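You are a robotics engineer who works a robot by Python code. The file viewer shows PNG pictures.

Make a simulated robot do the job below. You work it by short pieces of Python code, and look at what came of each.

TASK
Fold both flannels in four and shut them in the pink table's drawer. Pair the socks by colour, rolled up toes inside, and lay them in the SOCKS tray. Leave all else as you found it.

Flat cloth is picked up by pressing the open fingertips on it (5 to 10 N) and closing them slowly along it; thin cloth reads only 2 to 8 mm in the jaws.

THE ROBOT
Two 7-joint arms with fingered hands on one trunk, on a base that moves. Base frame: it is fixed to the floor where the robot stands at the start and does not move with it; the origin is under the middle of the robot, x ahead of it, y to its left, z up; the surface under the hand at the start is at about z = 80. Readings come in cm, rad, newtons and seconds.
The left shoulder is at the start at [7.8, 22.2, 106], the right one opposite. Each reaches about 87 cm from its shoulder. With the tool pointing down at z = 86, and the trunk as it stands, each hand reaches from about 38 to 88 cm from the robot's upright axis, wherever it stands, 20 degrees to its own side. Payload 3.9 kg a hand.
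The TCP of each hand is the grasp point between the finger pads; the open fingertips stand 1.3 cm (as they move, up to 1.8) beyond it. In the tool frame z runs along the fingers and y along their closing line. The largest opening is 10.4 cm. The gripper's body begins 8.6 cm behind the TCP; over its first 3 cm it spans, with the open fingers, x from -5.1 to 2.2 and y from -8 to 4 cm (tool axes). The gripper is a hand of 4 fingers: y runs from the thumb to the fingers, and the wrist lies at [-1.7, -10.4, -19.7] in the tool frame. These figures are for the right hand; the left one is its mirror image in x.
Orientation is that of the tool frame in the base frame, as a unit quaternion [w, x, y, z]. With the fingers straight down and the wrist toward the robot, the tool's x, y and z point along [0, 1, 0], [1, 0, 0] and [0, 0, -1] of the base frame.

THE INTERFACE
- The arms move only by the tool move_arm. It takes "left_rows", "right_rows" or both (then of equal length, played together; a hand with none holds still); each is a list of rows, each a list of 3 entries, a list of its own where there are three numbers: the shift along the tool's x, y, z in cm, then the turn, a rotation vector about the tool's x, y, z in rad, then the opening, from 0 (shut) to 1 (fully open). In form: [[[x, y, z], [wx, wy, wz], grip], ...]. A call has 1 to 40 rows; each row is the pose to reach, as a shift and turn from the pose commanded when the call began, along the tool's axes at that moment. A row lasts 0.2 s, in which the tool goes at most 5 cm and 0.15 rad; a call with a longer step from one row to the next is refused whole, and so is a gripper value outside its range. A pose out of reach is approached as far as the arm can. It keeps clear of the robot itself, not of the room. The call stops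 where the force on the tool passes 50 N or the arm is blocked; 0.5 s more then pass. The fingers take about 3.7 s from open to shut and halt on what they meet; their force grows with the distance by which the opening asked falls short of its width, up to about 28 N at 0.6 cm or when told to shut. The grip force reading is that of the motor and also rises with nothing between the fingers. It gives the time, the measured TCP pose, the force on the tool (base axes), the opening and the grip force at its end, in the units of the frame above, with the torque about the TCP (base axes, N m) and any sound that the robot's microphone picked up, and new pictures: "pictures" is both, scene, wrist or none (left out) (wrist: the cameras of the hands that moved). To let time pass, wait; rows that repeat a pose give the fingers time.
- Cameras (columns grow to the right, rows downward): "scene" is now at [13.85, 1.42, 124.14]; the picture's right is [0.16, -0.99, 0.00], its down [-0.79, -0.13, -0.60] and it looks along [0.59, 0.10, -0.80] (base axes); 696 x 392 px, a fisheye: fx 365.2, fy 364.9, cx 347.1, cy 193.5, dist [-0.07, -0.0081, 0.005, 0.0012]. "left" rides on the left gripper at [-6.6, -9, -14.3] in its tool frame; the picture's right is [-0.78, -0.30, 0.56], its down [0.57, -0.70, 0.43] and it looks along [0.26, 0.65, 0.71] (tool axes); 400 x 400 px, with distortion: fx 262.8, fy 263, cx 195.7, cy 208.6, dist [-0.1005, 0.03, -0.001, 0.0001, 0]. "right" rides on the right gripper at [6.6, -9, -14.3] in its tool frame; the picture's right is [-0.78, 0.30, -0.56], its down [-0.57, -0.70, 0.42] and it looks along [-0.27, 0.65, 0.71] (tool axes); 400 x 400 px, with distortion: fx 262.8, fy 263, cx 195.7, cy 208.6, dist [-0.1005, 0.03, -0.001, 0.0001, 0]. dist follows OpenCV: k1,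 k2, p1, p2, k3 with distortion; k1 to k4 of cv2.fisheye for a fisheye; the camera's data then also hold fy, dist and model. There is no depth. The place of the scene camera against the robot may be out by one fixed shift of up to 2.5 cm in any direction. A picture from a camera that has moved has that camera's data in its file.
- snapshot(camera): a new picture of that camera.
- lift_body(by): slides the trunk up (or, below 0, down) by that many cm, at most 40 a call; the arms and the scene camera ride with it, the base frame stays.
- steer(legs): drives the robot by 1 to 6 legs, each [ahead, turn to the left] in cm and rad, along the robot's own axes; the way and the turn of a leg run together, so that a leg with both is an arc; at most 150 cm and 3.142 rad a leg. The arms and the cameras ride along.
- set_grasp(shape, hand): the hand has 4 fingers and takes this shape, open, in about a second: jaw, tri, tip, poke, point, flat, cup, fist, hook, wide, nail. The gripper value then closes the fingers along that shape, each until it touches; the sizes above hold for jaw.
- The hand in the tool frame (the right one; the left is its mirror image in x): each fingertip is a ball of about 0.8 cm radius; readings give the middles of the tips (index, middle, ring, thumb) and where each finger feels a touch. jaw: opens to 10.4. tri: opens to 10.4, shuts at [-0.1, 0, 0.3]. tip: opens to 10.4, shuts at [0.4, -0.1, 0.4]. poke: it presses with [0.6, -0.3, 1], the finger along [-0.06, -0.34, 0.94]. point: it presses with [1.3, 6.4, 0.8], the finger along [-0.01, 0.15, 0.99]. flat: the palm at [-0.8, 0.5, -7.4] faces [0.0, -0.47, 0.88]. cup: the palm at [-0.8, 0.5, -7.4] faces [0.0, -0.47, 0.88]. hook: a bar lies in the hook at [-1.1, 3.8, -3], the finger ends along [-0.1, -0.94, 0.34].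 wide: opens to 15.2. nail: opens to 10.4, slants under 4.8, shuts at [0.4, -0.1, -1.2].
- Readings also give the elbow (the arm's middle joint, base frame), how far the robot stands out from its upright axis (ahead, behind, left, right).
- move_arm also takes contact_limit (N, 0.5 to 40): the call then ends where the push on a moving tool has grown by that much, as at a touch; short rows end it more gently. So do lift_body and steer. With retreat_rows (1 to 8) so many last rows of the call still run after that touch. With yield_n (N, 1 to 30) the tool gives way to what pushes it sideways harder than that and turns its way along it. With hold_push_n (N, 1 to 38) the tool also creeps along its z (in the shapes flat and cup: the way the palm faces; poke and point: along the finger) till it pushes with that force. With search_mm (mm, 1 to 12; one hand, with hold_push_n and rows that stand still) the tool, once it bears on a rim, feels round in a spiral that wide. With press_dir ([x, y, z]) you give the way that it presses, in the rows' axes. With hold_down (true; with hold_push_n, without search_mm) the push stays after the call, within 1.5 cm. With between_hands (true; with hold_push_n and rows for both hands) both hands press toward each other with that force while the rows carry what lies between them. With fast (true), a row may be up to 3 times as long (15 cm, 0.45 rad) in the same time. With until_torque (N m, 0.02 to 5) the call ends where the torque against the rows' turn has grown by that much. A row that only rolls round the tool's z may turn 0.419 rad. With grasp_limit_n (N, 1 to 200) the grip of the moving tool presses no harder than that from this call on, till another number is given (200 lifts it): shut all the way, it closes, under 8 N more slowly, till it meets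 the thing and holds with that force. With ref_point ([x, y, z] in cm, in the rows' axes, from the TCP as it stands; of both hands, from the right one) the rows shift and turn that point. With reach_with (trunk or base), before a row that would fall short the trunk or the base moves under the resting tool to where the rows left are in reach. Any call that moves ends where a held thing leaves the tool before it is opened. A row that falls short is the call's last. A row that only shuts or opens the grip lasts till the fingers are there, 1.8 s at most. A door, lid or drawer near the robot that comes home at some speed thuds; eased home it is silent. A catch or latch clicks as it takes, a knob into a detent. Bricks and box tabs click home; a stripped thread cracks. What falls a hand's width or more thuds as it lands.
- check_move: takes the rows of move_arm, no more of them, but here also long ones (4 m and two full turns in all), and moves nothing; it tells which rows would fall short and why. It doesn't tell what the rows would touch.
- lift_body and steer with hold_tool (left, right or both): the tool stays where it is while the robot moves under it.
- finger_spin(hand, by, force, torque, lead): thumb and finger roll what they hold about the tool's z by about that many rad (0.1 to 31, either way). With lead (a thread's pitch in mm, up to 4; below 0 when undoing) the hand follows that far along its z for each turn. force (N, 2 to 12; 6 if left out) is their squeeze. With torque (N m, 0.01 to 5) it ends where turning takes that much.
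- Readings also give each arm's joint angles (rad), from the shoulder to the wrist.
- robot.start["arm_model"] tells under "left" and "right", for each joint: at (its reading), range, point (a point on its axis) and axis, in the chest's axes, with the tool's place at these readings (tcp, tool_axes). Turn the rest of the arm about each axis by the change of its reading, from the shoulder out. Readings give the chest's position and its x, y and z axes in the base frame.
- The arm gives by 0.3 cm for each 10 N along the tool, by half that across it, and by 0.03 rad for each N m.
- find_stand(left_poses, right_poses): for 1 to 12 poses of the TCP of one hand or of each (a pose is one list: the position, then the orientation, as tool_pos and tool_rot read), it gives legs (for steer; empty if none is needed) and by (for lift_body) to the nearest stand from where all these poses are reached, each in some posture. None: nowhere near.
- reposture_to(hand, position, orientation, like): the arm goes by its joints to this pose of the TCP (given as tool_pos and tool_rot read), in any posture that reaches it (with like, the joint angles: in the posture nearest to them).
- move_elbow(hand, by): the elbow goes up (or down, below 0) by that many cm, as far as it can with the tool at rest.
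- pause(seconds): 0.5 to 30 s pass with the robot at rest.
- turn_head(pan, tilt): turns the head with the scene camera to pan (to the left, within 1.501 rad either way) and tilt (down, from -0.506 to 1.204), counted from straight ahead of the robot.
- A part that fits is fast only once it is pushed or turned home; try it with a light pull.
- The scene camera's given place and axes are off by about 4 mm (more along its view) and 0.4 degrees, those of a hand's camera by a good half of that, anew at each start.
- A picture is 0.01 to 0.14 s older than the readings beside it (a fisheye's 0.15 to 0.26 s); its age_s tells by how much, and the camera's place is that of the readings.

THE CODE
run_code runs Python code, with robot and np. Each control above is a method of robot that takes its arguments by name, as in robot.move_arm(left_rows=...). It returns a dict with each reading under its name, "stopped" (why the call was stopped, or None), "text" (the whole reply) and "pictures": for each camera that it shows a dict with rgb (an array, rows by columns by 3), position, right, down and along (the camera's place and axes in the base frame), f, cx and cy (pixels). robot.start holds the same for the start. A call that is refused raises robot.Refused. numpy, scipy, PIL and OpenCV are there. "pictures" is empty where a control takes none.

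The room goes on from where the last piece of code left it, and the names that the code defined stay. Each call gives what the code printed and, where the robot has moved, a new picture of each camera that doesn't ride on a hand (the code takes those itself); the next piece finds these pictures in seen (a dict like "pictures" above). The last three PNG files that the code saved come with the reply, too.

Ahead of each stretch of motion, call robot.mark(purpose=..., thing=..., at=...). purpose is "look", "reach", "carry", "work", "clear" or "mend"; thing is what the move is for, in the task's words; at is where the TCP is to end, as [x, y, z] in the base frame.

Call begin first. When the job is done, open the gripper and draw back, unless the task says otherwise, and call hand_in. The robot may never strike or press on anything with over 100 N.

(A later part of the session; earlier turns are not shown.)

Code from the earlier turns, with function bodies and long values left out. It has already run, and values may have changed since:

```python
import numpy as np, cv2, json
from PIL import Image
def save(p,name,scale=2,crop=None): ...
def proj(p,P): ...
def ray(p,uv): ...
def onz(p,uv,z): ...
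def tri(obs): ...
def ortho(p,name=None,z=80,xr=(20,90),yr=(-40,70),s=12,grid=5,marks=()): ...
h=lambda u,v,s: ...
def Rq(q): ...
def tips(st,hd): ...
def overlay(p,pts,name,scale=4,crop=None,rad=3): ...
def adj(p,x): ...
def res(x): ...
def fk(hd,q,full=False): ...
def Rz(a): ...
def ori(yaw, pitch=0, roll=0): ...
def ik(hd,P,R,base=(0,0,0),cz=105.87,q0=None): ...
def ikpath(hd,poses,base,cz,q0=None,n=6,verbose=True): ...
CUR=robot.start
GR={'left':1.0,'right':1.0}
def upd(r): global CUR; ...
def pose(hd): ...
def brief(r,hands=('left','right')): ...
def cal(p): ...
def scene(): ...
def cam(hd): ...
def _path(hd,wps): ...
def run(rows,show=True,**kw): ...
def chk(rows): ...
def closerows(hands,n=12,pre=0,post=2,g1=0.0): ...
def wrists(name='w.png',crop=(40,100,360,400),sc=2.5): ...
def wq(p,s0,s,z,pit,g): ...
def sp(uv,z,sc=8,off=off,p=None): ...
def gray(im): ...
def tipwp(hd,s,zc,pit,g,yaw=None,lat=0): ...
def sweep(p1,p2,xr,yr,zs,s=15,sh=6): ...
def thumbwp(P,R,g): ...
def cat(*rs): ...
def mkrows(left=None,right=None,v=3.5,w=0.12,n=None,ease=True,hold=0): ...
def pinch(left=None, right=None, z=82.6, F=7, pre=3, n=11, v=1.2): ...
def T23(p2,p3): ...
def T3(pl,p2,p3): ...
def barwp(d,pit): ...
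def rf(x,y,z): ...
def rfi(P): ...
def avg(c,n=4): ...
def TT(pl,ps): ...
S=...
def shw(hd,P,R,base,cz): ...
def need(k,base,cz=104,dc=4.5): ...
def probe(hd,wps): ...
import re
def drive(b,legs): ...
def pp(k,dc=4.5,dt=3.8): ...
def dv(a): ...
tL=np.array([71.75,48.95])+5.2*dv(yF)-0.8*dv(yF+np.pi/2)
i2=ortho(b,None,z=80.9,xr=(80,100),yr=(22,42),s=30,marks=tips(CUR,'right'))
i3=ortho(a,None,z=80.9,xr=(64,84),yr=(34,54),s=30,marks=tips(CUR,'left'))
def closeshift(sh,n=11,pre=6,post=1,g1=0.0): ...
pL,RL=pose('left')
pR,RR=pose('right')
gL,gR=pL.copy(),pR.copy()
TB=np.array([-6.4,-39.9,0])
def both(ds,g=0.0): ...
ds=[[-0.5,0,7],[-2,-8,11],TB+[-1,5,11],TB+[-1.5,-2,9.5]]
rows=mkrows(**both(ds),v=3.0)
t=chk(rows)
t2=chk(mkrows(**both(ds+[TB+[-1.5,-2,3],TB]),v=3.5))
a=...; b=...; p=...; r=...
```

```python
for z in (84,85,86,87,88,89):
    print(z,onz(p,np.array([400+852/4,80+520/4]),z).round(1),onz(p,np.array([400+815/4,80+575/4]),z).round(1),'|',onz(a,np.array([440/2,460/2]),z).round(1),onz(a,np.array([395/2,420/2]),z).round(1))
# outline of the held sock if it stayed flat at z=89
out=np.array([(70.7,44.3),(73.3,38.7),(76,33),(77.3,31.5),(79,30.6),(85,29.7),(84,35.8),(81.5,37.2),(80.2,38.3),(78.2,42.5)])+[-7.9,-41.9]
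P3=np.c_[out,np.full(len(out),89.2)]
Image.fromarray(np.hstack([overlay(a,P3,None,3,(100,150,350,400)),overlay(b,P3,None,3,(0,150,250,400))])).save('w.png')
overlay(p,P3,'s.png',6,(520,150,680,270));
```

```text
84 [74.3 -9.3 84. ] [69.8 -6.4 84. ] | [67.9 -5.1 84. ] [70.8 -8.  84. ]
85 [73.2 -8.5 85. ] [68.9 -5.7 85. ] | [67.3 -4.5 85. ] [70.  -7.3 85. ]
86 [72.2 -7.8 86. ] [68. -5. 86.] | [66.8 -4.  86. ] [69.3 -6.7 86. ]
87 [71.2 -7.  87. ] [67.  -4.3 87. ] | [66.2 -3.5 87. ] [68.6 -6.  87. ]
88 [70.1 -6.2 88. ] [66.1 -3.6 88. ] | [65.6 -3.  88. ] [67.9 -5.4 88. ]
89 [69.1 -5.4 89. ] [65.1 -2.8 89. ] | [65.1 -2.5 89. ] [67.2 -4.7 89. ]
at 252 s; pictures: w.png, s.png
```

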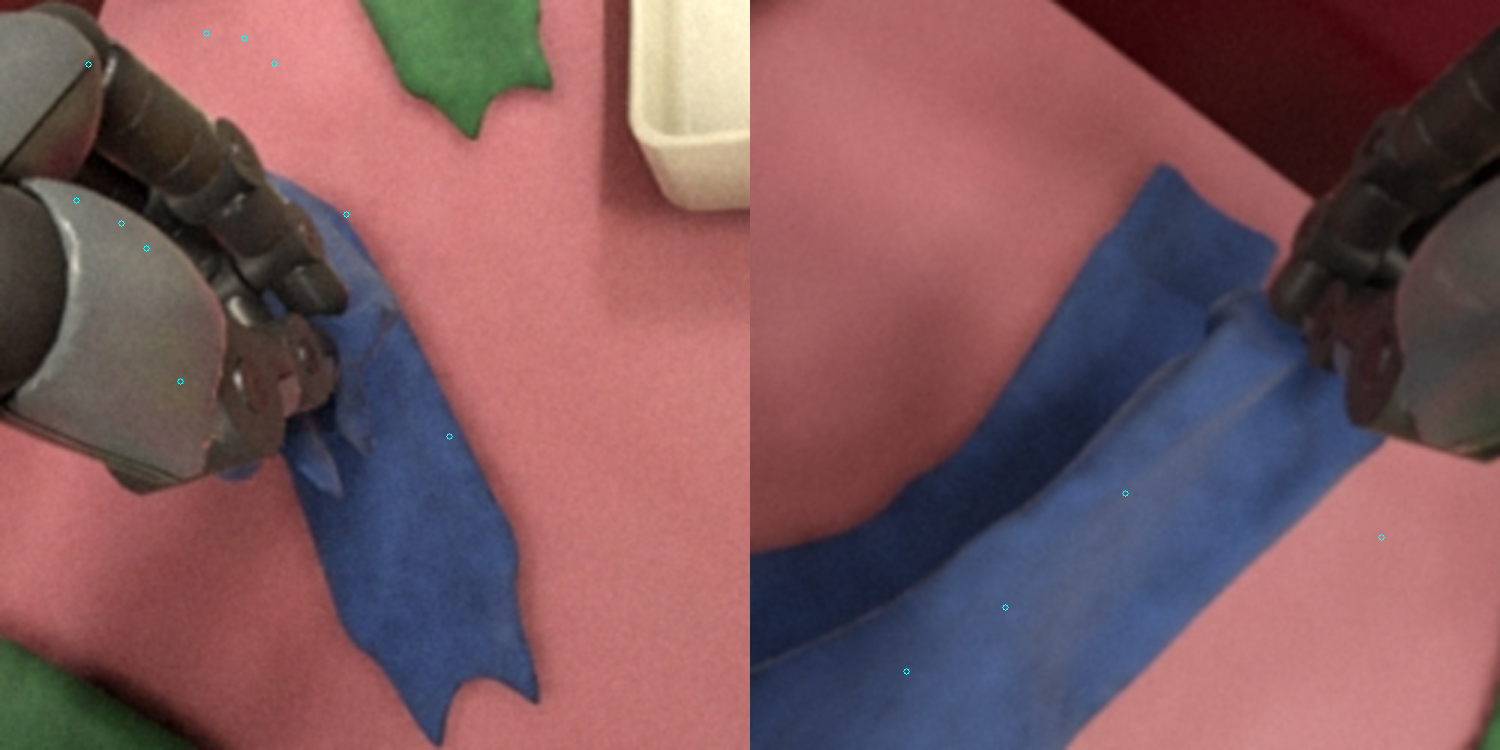

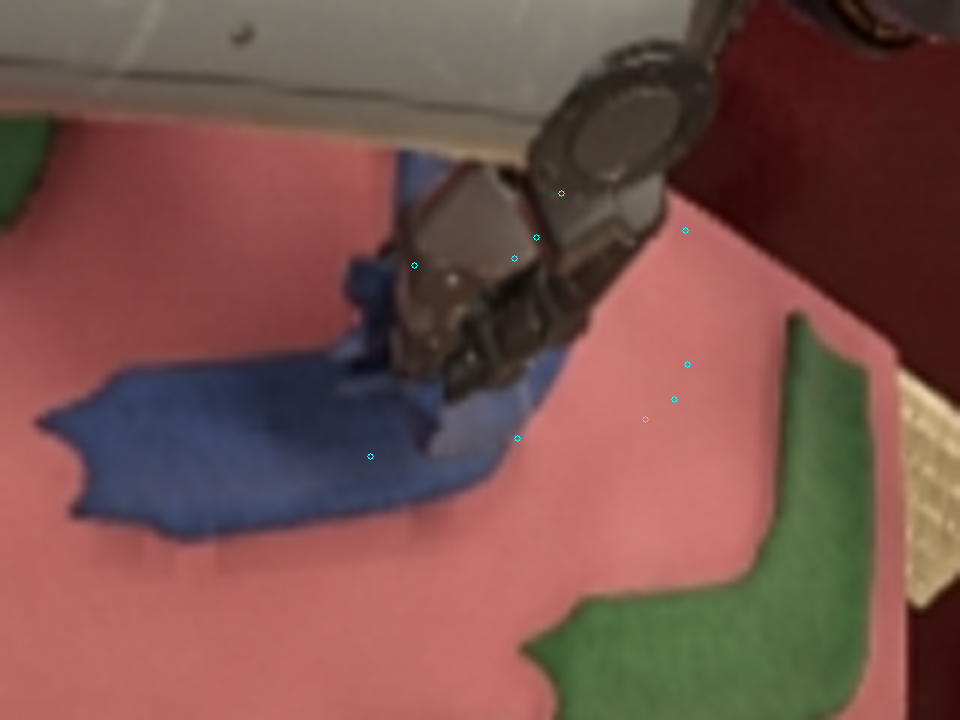

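```python
nH=np.array([-0.534,-0.845,0]); up=np.array([0,0,1.])
ds=[TB+3.6*nH+7.0*up,TB+2.0*nH+5.2*up,TB+0.6*nH+3.2*up,TB+0.9*up]
rows=mkrows(**both(ds),v=1.3)
t=chk(rows)
if 'every row' in t:
    r=run(rows)
    a,b=wrists('w.png',crop=(0,50,400,400),sc=2)
    p=avg('scene',3); save(p,'s.png',5,(480,120,696,300))
```

```text
11 rows: every row is in reach
left fingertips at the last pose, as now bent (base frame): [[67.3, 0.9, 81.8], [68.9, 1.9, 81.9], [70.5, 3.0, 82.2], [67.4, 2.5, 82.2]]
right fingertips at the last pose, as now bent (base frame): [[82.8, -6.4, 81.9], [83.0, -8.3, 81.9], [82.1, -10.1, 82.2], [82.5, -7.2, 82.5]]
t 254.4 stopped: None base [12.3, 22.79, 0.231] chest z 112.94
  left [67.57, 2.21, 82.23] yaw -1.14 z [ 0.01  0.   -1.  ] F [-0.2, -0.2, 0.5] gap 0.3 gf 28.1 q [1.548, -0.07, -1.534, 1.065, 1.504, -0.656, 0.099]
  right [82.02, -7.03, 82.18] yaw -0.14 z [ 0.    0.01 -1.  ] F [-0.2, -0.1, -0.1] gap 0.33 gf 27.8 q [1.613, 1.457, -2.147, 1.407, -1.655, 0.457, -2.314]
   left joints allow a turn about the tool's z of [0.349, -0.873]
   right joints allow a turn about the tool's z of [2.094, 0.0]
at 254 s; pictures: scene, w.png, s.png
```

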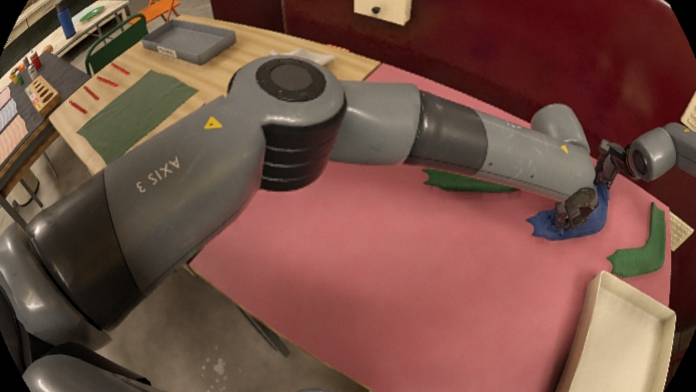

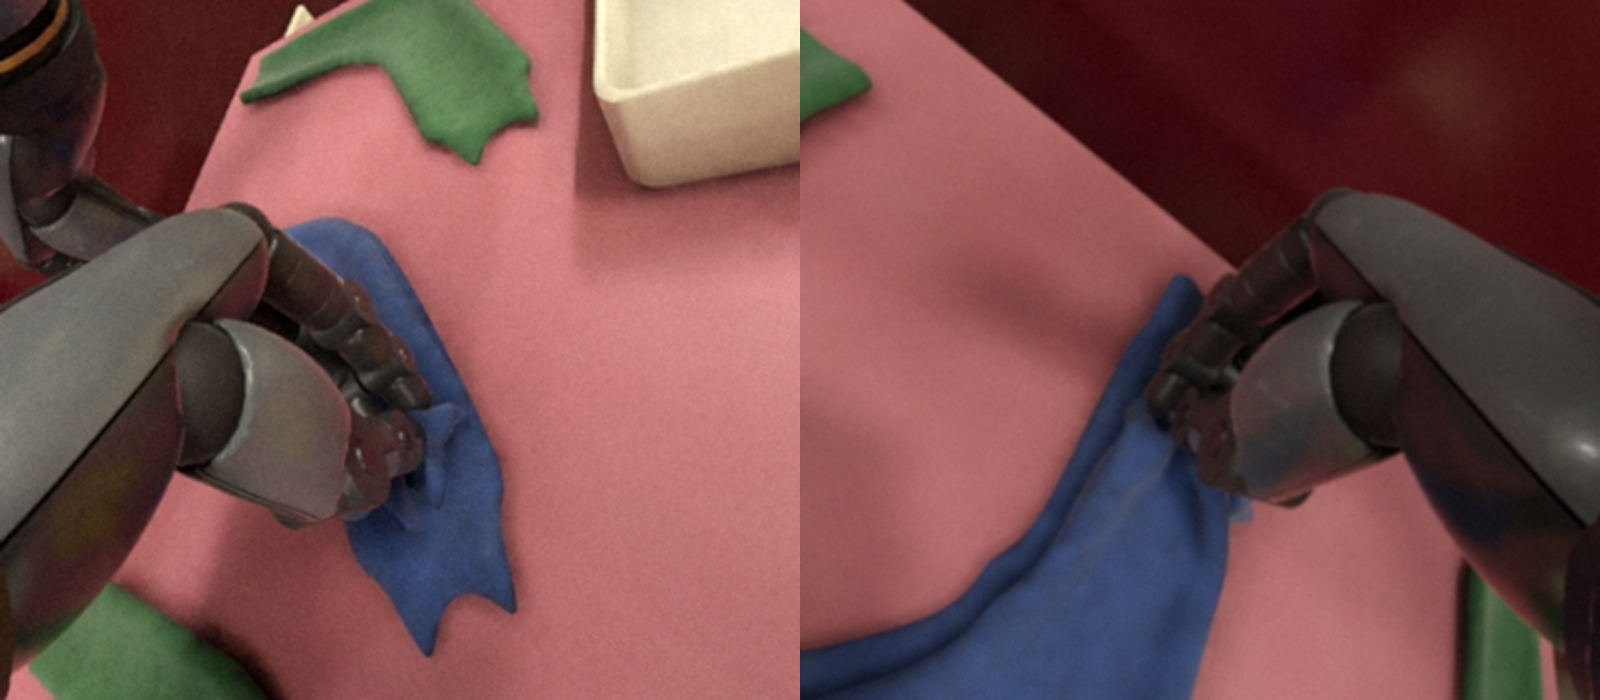

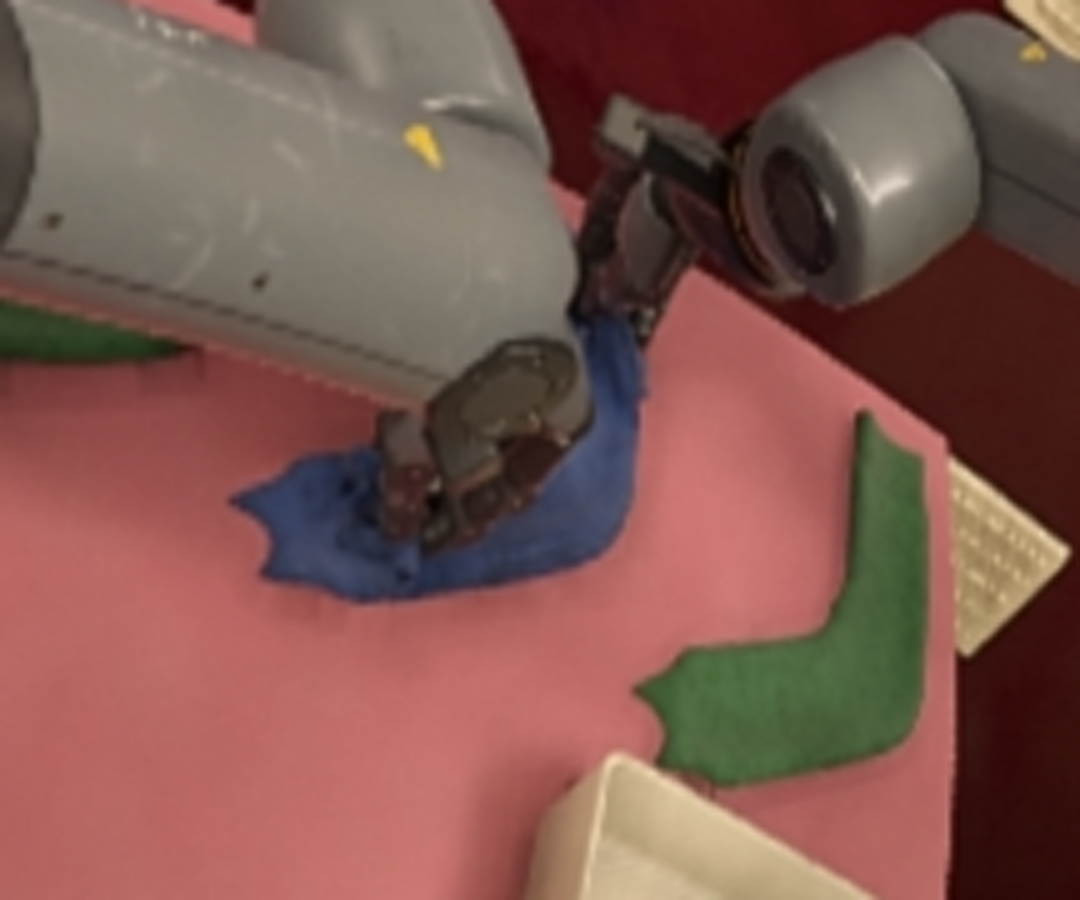

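```python
pL,RL=pose('left');pR,RR=pose('right')
def openshift(sh,g1=0.45,n=8,dz=0.3):
    o={}
    for hd,s in sh.items():
        o[hd+'_rows']=[[[0,round(s*(i+1)/n,3),round(dz*min(1,(i+1)/3),3)],[0,0,0],round(g1*(i+1)/n,3)] for i in range(n)]+[[[0,s,dz],[0,0,0],g1]]
        o[hd+'_rows']+=[[[0,s,-z],[0,0,0],g1] for z in (0.7,2.5,5,7.5,9.5,10.5)]
    return o
rows=openshift({'left':-2.0,'right':2.0},g1=0.43)
t=chk(rows)
if 'every row' in t:
    robot.mark(purpose='clear',thing='blue sock',at=[66.7,4.0,92.7])
    r=run(rows)
    a,b=wrists('w.png',crop=(0,100,400,400),sc=2)
    p=avg('scene',3); save(p,'s.png',5,(480,120,696,300))
S['g1']=dict(toe=(68.8,30.3),cuff=(90.4,10.55)); S['g2']=dict(toe=(63.25,-10.15),cuff=(85.15,-29.5))
for th in (0.05,0,-0.05,-0.1,-0.15,-0.2): print(th,[need(k,(12.3,22.8,th),112.9,5) for k in ('g1','g2')])
```

```text
15 rows: every row is in reach
left fingertips at the last pose, as now bent (base frame): [[66.4, 2.7, 92.3], [68.0, 3.7, 92.4], [69.6, 4.9, 92.7], [66.5, 4.3, 92.7]]
right fingertips at the last pose, as now bent (base frame): [[84.7, -6.7, 92.4], [84.9, -8.6, 92.4], [84.0, -10.4, 92.7], [84.4, -7.5, 93.0]]
t 257.8 stopped: None base [12.3, 22.79, 0.231] chest z 113.15
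  left [66.7, 4.09, 92.78] yaw -1.14 z [ 0.01 -0.   -1.  ] F [-0.2, -0.2, 0.2] gap 4.32 gf 0.1 q [1.676, 0.127, -1.415, 1.316, 1.536, -0.789, 0.188]
  right [83.93, -7.35, 92.79] yaw -0.14 z [ 0.01  0.01 -1.  ] F [-0.2, -0.2, -0.3] gap 4.47 gf 0.1 q [1.724, 1.562, -2.023, 1.395, -1.517, 0.675, -2.543]
   left joints allow a turn about the tool's z of [0.524, -1.222]
   right joints allow a turn about the tool's z of [2.094, -0.175]
0.05 [(np.float64(49.6), np.float64(55.8)), (np.float64(65.6), np.float64(57.4))]
0 [(np.float64(48.4), np.float64(56.9)), (np.float64(64.7), np.float64(58.2))]
-0.05 [(np.float64(47.3), np.float64(58.0)), (np.float64(63.7), np.float64(58.9))]
-0.1 [(np.float64(46.2), np.float64(59.2)), (np.float64(62.6), np.float64(59.8))]
-0.15 [(np.float64(45.1), np.float64(60.3)), (np.float64(61.6), np.float64(60.7))]
-0.2 [(np.float64(44.1), np.float64(61.5)), (np.float64(60.5), np.float64(61.6))]
at 258 s; pictures: scene, w.png, s.png
```

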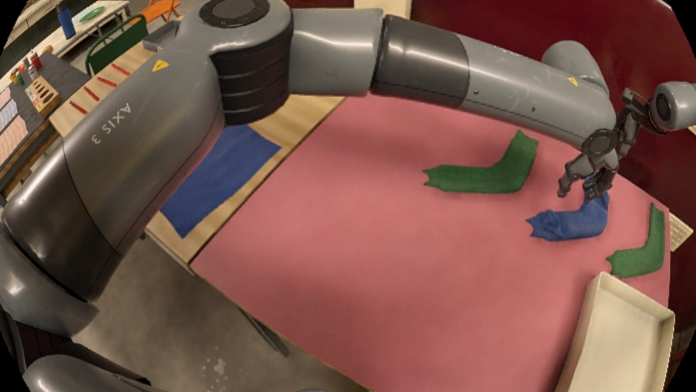

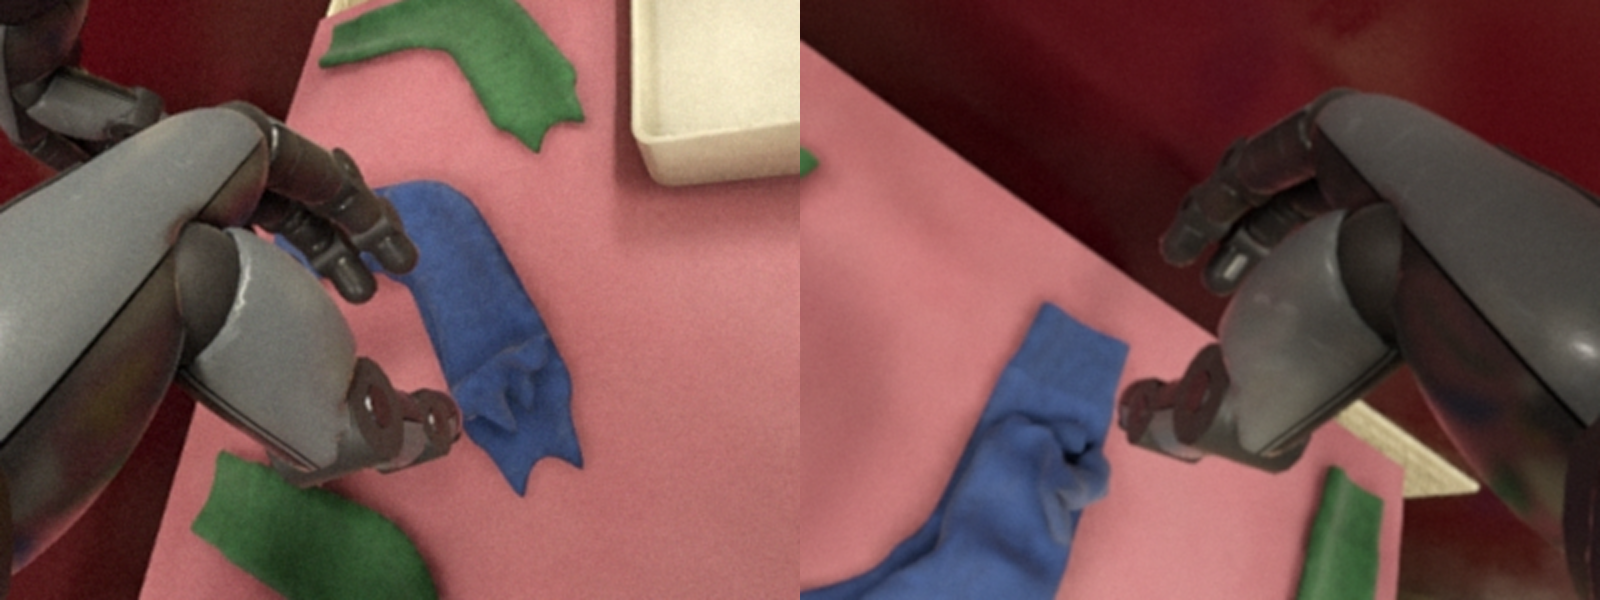

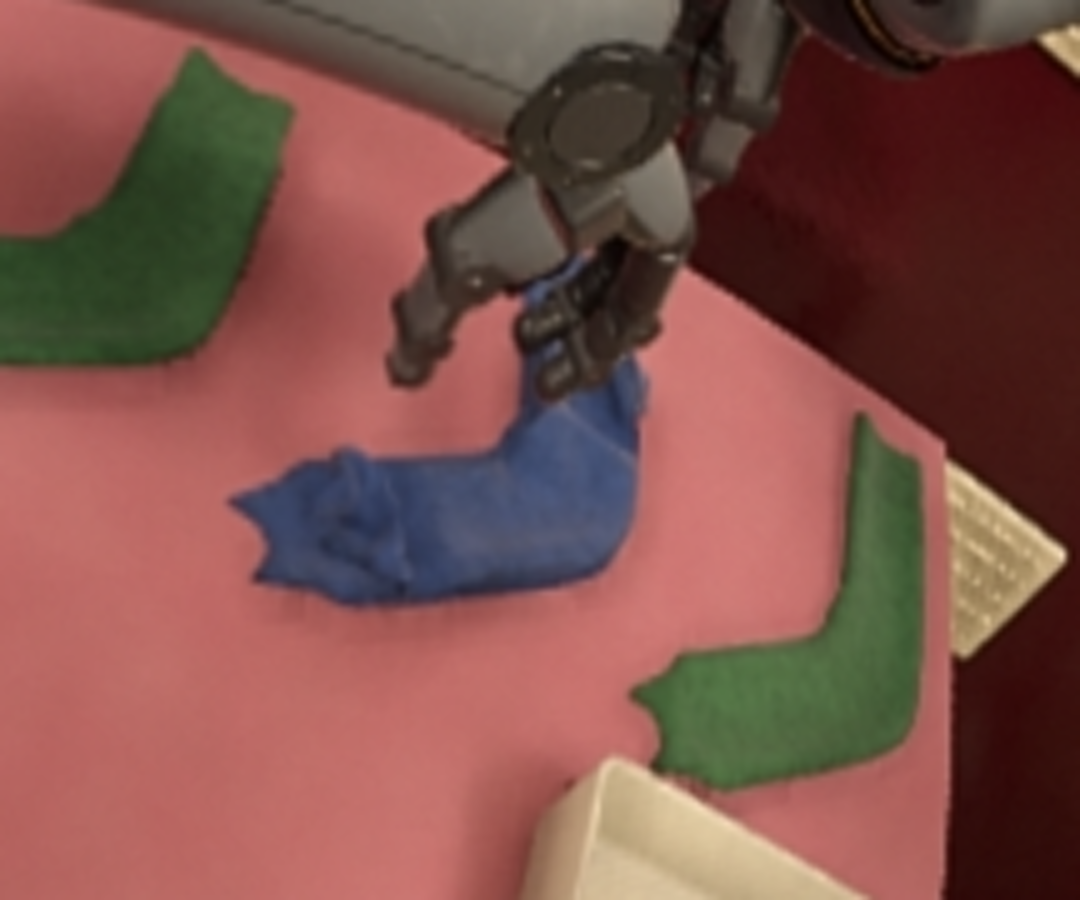

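```python
a=avg('left',10); b=avg('right',10)
def enh(im,lo=None,hi=None,g=2.2):
    x=im.astype(np.float32); m=cv2.GaussianBlur(x,(0,0),25)
    return np.clip(m*1.25+(x-m)*g,0,255).astype(np.uint8)
i1=overlay(a,[],None,8,(200,230,310,360)); i2=overlay(b,[],None,8,(80,240,190,370))
Image.fromarray(enh(np.hstack([i1,i2]))).save('w.png')
i2=ortho(b,None,z=81.0,xr=(70,92),yr=(-16,4),s=36)
i3=ortho(a,None,z=81.0,xr=(58,80),yr=(-10,12),s=36)
Image.fromarray(enh(np.hstack([i3,i2]),g=1.6)).save('o.png')
```

```text
at 258 s; pictures: w.png, o.png
```

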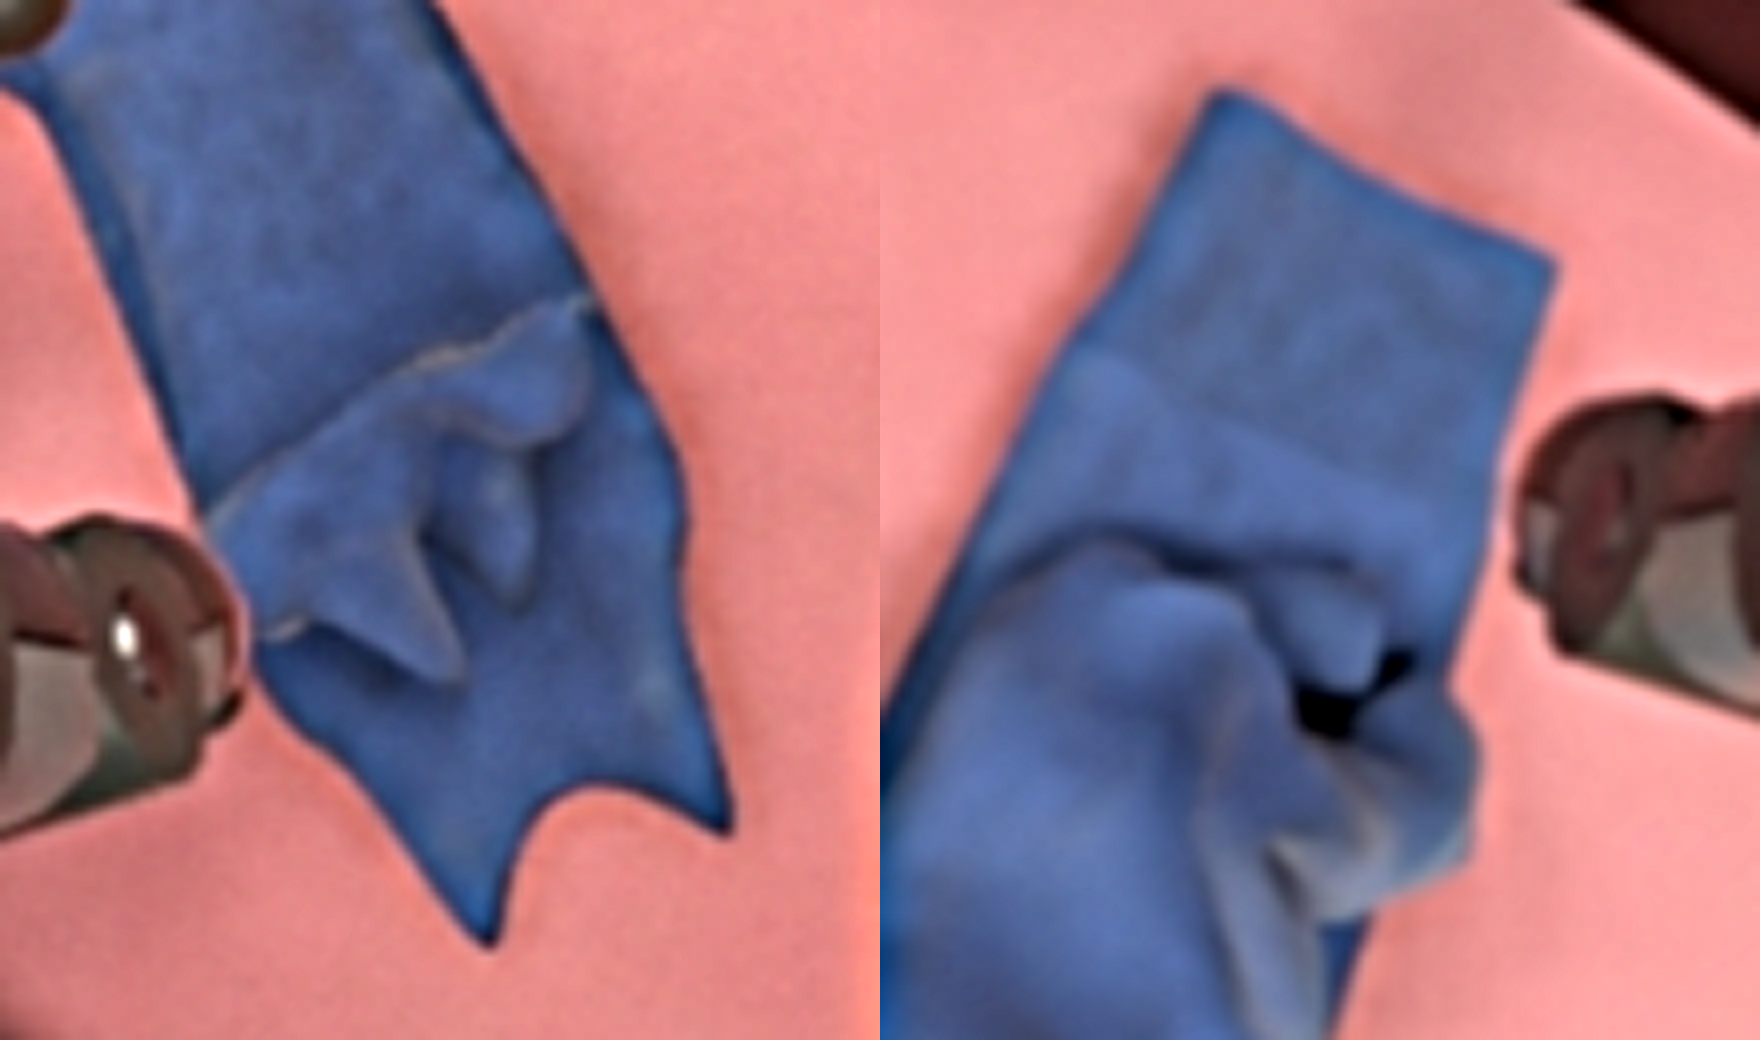

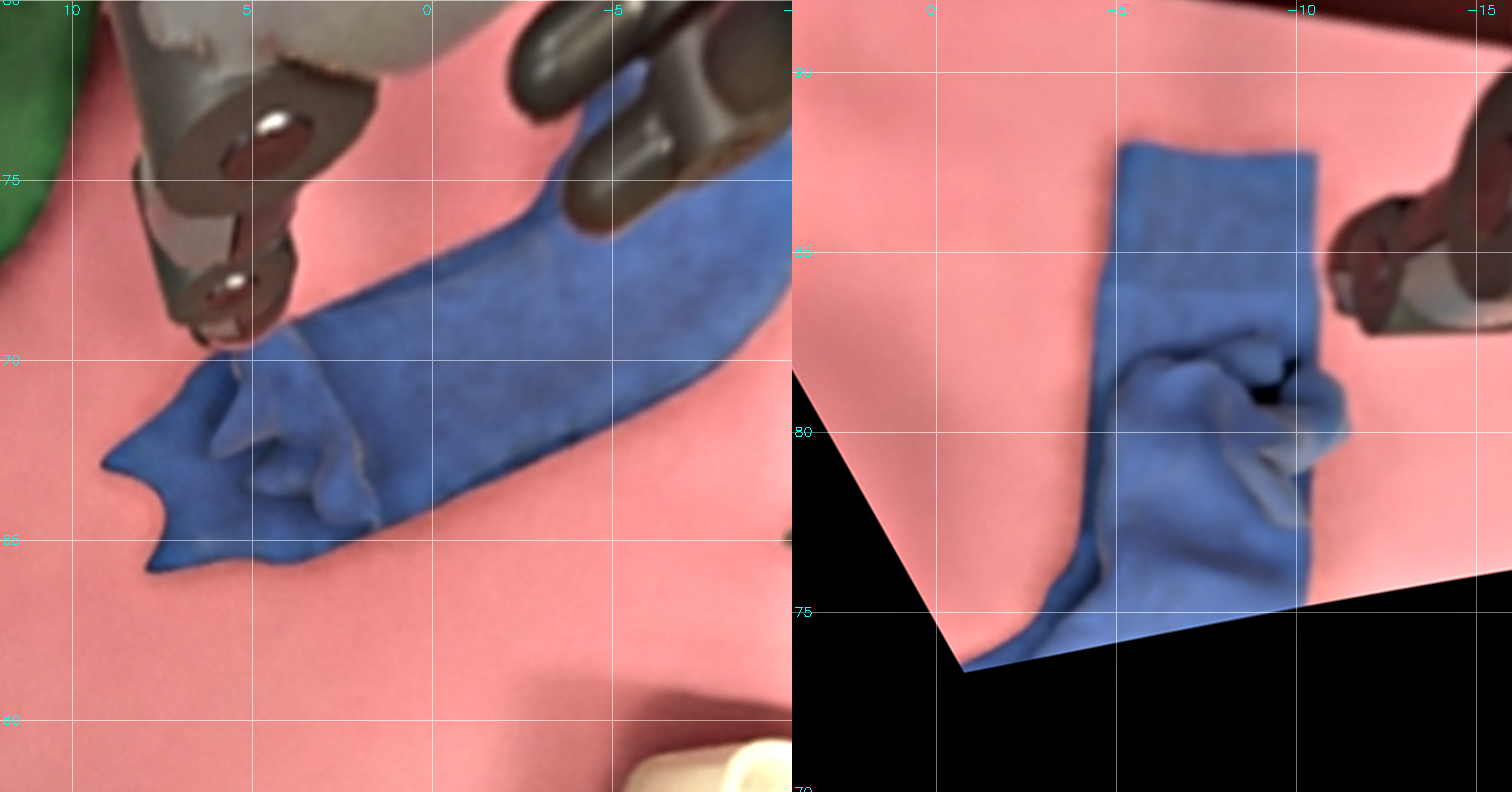

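```python
robot.mark(purpose='reach',thing='green sock',at=[56.0,-14.7,92.8])
r=upd(robot.steer(legs=[[0,-0.38]])); brief(r)
a=avg('left',6); b=avg('right',6); p=avg('scene',6)
i1=ortho(p,None,z=81.2,xr=(55,95),yr=(-38,37),s=18)
i2=ortho(b,None,z=80.7,xr=(55,95),yr=(-38,2),s=18)
i3=ortho(a,None,z=80.7,xr=(55,95),yr=(-38,2),s=18)
Image.fromarray(i1).save('o1.png');Image.fromarray(np.hstack([i3,i2])).save('o2.png')
```

```text
t 259.9 stopped: None base [11.92, 23.13, -0.139] chest z 113.15
  left [56.09, -14.46, 92.69] yaw -1.51 z [ 0.01 -0.   -1.  ] F [-0.2, 0.0, 0.2] gap 4.32 gf 0.1 q [1.674, 0.127, -1.417, 1.318, 1.534, -0.789, 0.192]
  right [68.06, -31.39, 92.71] yaw -0.51 z [ 0.01  0.   -1.  ] F [-0.1, -0.3, -0.1] gap 4.47 gf 0.1 q [1.721, 1.56, -2.021, 1.395, -1.517, 0.675, -2.543]
at 260 s; pictures: scene, o1.png, o2.png
```

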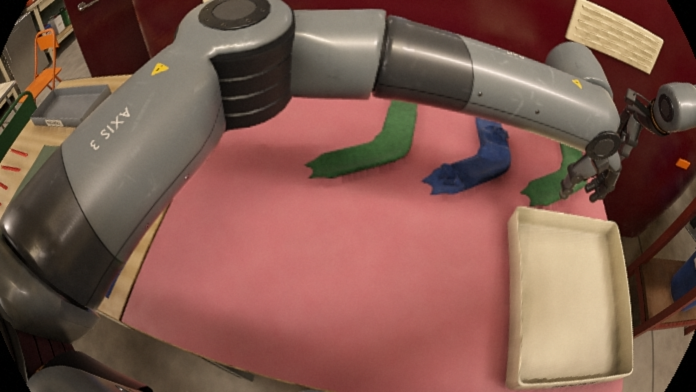

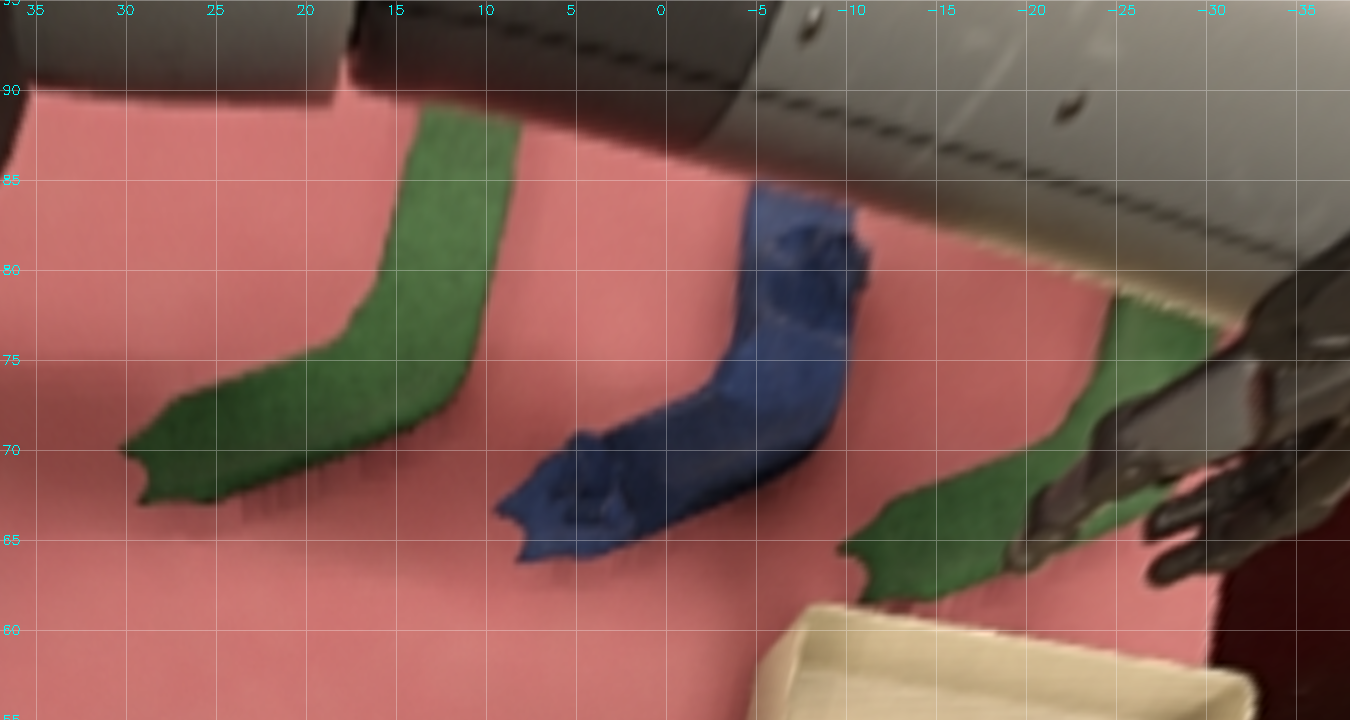

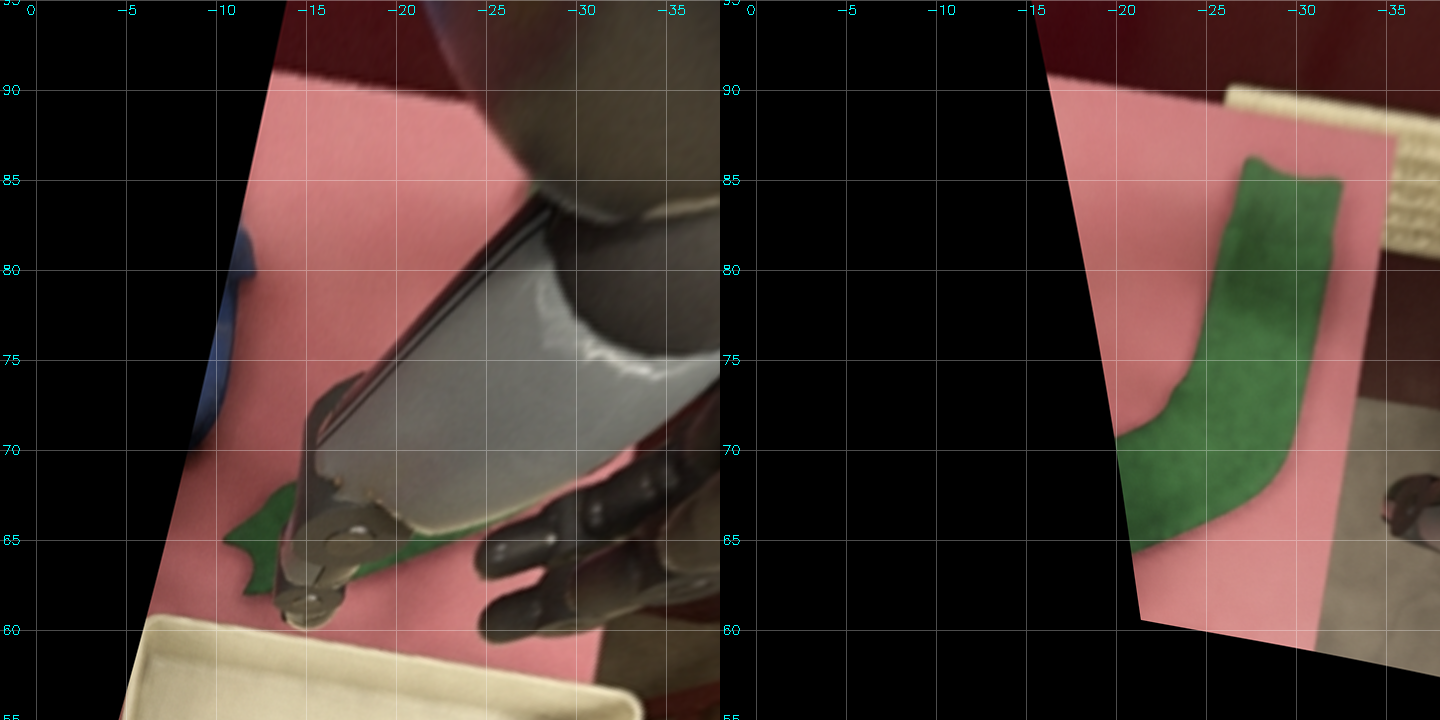

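```python
bs=np.array(CUR['robot x, y, heading'])
yF,yL=-1.19,-0.205
tL=np.array([63.4,-10.7])+5.6*dv(yF)-0.8*dv(yF+np.pi/2)
tR=np.array([85.45,-29.95])-6.0*dv(yL)+0.8*dv(yL+np.pi/2)
print(tL,tR)
wl=[([*(tL+[-1.5,0]),89.5],ori(yF-0.05),0.40),([*tL,83.0],ori(yF),0.40)]
wr=[([*(tR+[-2.5,-0.7]),88.5],ori(yL-0.06),0.40),([*tR,83.0],ori(yL),0.40)]
rows=mkrows(left=wl,right=wr,v=3.0)
t=chk(rows)
TG=np.array([5.4,40.1,0])
gl=np.array([*(tL+1.8*dv(yF)),81]);gr=np.array([*(tR-1.8*dv(yL)),81])
ds=[[0,0,0],[0,0,11],TG+[-2,-3,11],TG]
t2=chk(mkrows(left=wl+[([*tL,81.0],ori(yF),0.4)]+[(gl+np.array(d),ori(yF),0.4) for d in ds],right=wr+[([*tR,81.0],ori(yL),0.4)]+[(gr+np.array(d),ori(yL),0.4) for d in ds],v=4.5))
if 'every row' in t and 'every row' in t2:
    robot.mark(purpose='reach',thing='green sock',at=[*map(float,tL.round(1)),83.0])
    r=run(rows)
    a,b=wrists('w.png',crop=(40,100,360,400),sc=2.5)
    i2=ortho(b,None,z=80.8,xr=(70,90),yr=(-38,-18),s=30,marks=tips(CUR,'right'))
    i3=ortho(a,None,z=80.8,xr=(56,76),yr=(-26,-6),s=30,marks=tips(CUR,'left'))
    Image.fromarray(np.hstack([i3,i2])).save('o.png')
```

```text
[ 64.73860011 -16.19619411] [ 79.73848782 -27.94534825]
9 rows: right hand would fall short: row 6, 7, 8, 9 (row 6: joint 7 at its end (1 is at the shoulder); short by 1.6 cm and 0.017 rad; another posture of the arm reaches the last pose; with reach_with the robot looks for a place from which the rows are in reach)
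left fingertips at the last pose, as now bent (base frame): [[65.0, -19.3, 82.6], [66.9, -18.6, 82.6], [68.8, -17.8, 82.9], [63.6, -13.3, 82.7]]
right fingertips at the last pose, as now bent (base frame): [[82.9, -27.6, 82.6], [82.4, -29.6, 82.6], [82.0, -31.7, 82.9], [76.7, -27.3, 82.7]]
29 rows: left hand would fall short: row 8, 9, 10, 11, 12 (row 8: the arm would meet the robot's body; short by 2.1 cm and 0.0 rad; another posture of the arm reaches the last pose; with reach_with the robot looks for a place from which the rows are in reach)
right hand would fall short: row 5, 6, 7, 8, 9, 10, 11, 12, 13 (row 5: joint 7 at its end (1 is at the shoulder); short by 0.9 cm and 0.017 rad; another posture of the arm reaches the last pose; with reach_with the robot looks for a place from which the rows are in reach)
left fingertips at the last pose, as now bent (base frame): [[71.1, 19.1, 80.6], [73.0, 19.8, 80.6], [74.9, 20.6, 80.9], [69.7, 25.1, 80.7]]
right fingertips at the last pose, as now bent (base frame): [[86.5, 12.9, 80.7], [86.0, 10.9, 80.7], [85.6, 8.8, 81.0], [80.3, 13.2, 80.8]]
at 260 s; pictures: scene
```

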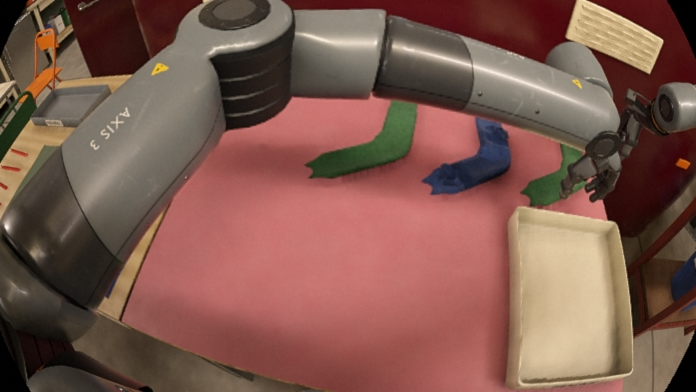

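```python
def virt(wps,dth=0,dz=0,dx=0):
    c=np.array([*CUR['robot x, y, heading'][:2],0]); th=CUR['robot x, y, heading'][2]; o=[]
    for w_ in wps:
        o.append((c+Rz(-dth)@(np.array(w_[0],float)-c-dx*np.array([np.cos(th),np.sin(th),0]))-[0,0,dz],Rz(-dth)@w_[1],0.4))
    return o
def q(rows):
    t=robot.check_move(**rows)['text']
    return 'OK' if 'every row' in t else ' / '.join(re.sub(r'; (another|with|the last).*','',l)[:150] for l in t.split('\n') if 'short' in l)
for dth in (0,-0.06,-0.12):
  for dyl,dyr in ((0,-0.15),(-0.15,-0.25)):
    yl_,yr_=yF+dyl,yL+dyr
    wl=[([*(tL+[-1.5,0]),89.5],ori(yl_),0.40),([*tL,83.0],ori(yl_),0.40),([*tL,80.8],ori(yl_),0.4)]+[(gl+np.array(d),ori(yl_),0.4) for d in ds]
    wr=[([*(tR+[-2.5,-0.7]),88.5],ori(yr_),0.40),([*tR,83.0],ori(yr_),0.40),([*tR,80.8],ori(yr_),0.4)]+[(gr+np.array(d),ori(yr_),0.4) for d in ds]
    print(dth,dyl,dyr,q(mkrows(left=virt(wl,dth),right=virt(wr,dth),v=4.5)))
```

```text
0 0 -0.15 left hand would fall short: row 8, 9, 10, 11, 12 (row 8: the arm would meet the robot's body; short by 1.9 cm and 0.0 rad
0 -0.15 -0.25 left hand would fall short: row 7, 8, 9, 10, 11, 12 (row 7: the arm would meet the robot's body; short by 2.4 cm and 0.0 rad
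-0.06 0 -0.15 OK
-0.06 -0.15 -0.25 left hand would fall short: row 9, 10 (row 9: the arm is stretched; short by 0.8 cm and 0.0 rad
-0.12 0 -0.15 right hand would fall short: row 10 (row 10: joint 7 at its end (1 is at the shoulder); short by 1.1 cm and 0.0 rad
-0.12 -0.15 -0.25 OK
at 260 s; pictures: scene
```

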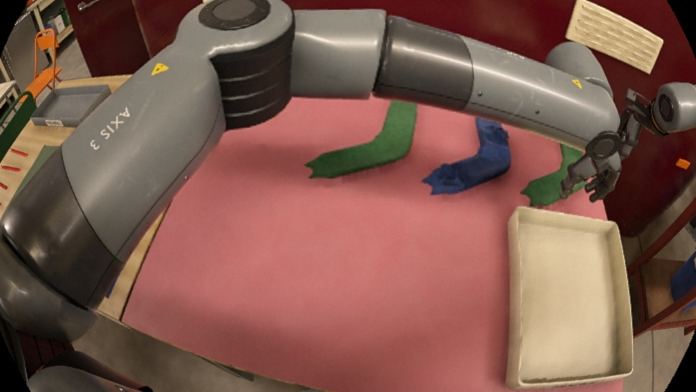

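```python
for dth,dz,dyl,dyr in ((0,0,0.12,-0.18),(0,0,0.22,-0.18),(0,-5,0,-0.18),(-0.09,0,0,-0.2),(-0.09,0,0.08,-0.2)):
    yl_,yr_=yF+dyl,yL+dyr
    wl=[([*(tL+[-1.5,0]),89.5],ori(yl_),0.40),([*tL,83.0],ori(yl_),0.40),([*tL,80.8],ori(yl_),0.4)]+[(gl+np.array(d),ori(yl_),0.4) for d in ds]
    wr=[([*(tR+[-2.5,-0.7]),88.5],ori(yr_),0.40),([*tR,83.0],ori(yr_),0.40),([*tR,80.8],ori(yr_),0.4)]+[(gr+np.array(d),ori(yr_),0.4) for d in ds]
    print(dth,dz,dyl,dyr,q(mkrows(left=virt(wl,dth,dz),right=virt(wr,dth,dz),v=4.5)))
```

```text
0 0 0.12 -0.18 left hand would fall short: row 10, 11, 12, 13, 14 (row 10: the arm would meet the robot's body; short by 1.8 cm and 0.0 rad
0 0 0.22 -0.18 left hand would fall short: row 11, 12, 13, 14, 15 (row 11: the arm would meet the robot's body; short by 1.7 cm and 0.0 rad
0 -5 0 -0.18 left hand would fall short: row 8, 9, 10, 11, 12 (row 8: the arm would meet the robot's body; short by 1.2 cm and 0.0 rad
-0.09 0 0 -0.2 OK
-0.09 0 0.08 -0.2 OK
at 260 s; pictures: scene
```

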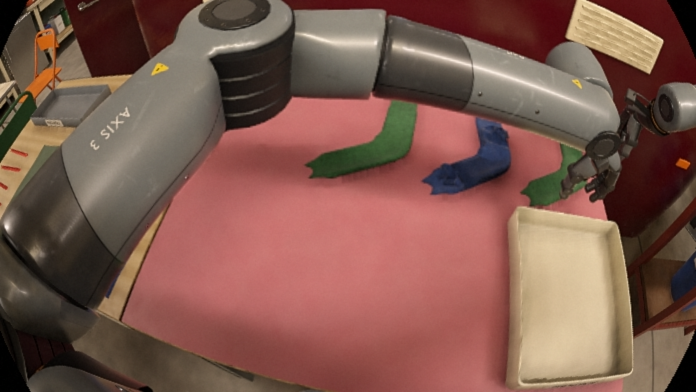

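```python
robot.mark(purpose='reach',thing='green sock',at=[*map(float,tL.round(1)),83.0])
r=upd(robot.steer(legs=[[0,-0.1]])); brief(r); bs=np.array(CUR['robot x, y, heading'])
yl_,yr_=yF,yL-0.18
tR=np.array([85.45,-29.95])-6.0*dv(yL)+0.95*dv(yL+np.pi/2)
wl=[([*(tL+[-1.5,0]),89.7],ori(yl_-0.05),0.40),([*tL,83.0],ori(yl_),0.40)]
wr=[([*(tR+[-2.5,-1.0]),88.5],ori(yr_-0.03),0.40),([*tR,83.0],ori(yr_),0.40)]
rows=mkrows(left=wl,right=wr,v=3.0)
t=q(rows); t2=q(mkrows(left=wl+[([*tL,80.8],ori(yl_),0.4)]+[(gl+np.array(d),ori(yl_),0.4) for d in ds],right=wr+[([*tR,80.8],ori(yr_),0.4)]+[(gr+np.array(d),ori(yr_),0.4) for d in ds],v=4.5))
print(t,t2)
if t=='OK' and t2=='OK':
    r=run(rows)
    a,b=wrists('w.png',crop=(40,100,360,400),sc=2.5)
    i2=ortho(b,None,z=80.8,xr=(70,90),yr=(-38,-18),s=30,marks=tips(CUR,'right'))
    i3=ortho(a,None,z=80.8,xr=(56,76),yr=(-26,-6),s=30,marks=tips(CUR,'left'))
    Image.fromarray(np.hstack([i3,i2])).save('o.png')
```

```text
t 261.3 stopped: None base [12.06, 22.69, -0.242] chest z 113.14
  left [52.04, -18.79, 92.72] yaw -1.61 z [ 0.01 -0.   -1.  ] F [-0.2, -0.1, 0.5] gap 4.32 gf 0.1 q [1.674, 0.127, -1.415, 1.318, 1.532, -0.789, 0.192]
  right [62.28, -36.82, 92.7] yaw -0.61 z [ 0.01  0.   -1.  ] F [-0.3, -0.3, -0.2] gap 4.47 gf 0.0 q [1.721, 1.56, -2.021, 1.393, -1.517, 0.675, -2.541]
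OK OK
t 264.9 stopped: None base [12.06, 22.69, -0.242] chest z 113.22
  left [64.76, -16.19, 83.02] yaw -1.20 z [-0.  0. -1.] F [-0.2, -0.1, 0.1] gap 4.29 gf 0.0 q [1.534, 0.056, -1.583, 1.0, 1.37, -0.656, 0.443]
  right [79.8, -27.72, 83.05] yaw -0.39 z [-0. -0. -1.] F [0.1, -0.1, 0.0] gap 4.23 gf 0.1 q [1.379, 0.841, -1.789, 0.621, -1.215, 0.606, -2.95]
   left joints allow a turn about the tool's z of [0.349, -0.873]
   right joints allow a turn about the tool's z of [0.873, 0.0]
at 265 s; pictures: scene, w.png, o.png
```

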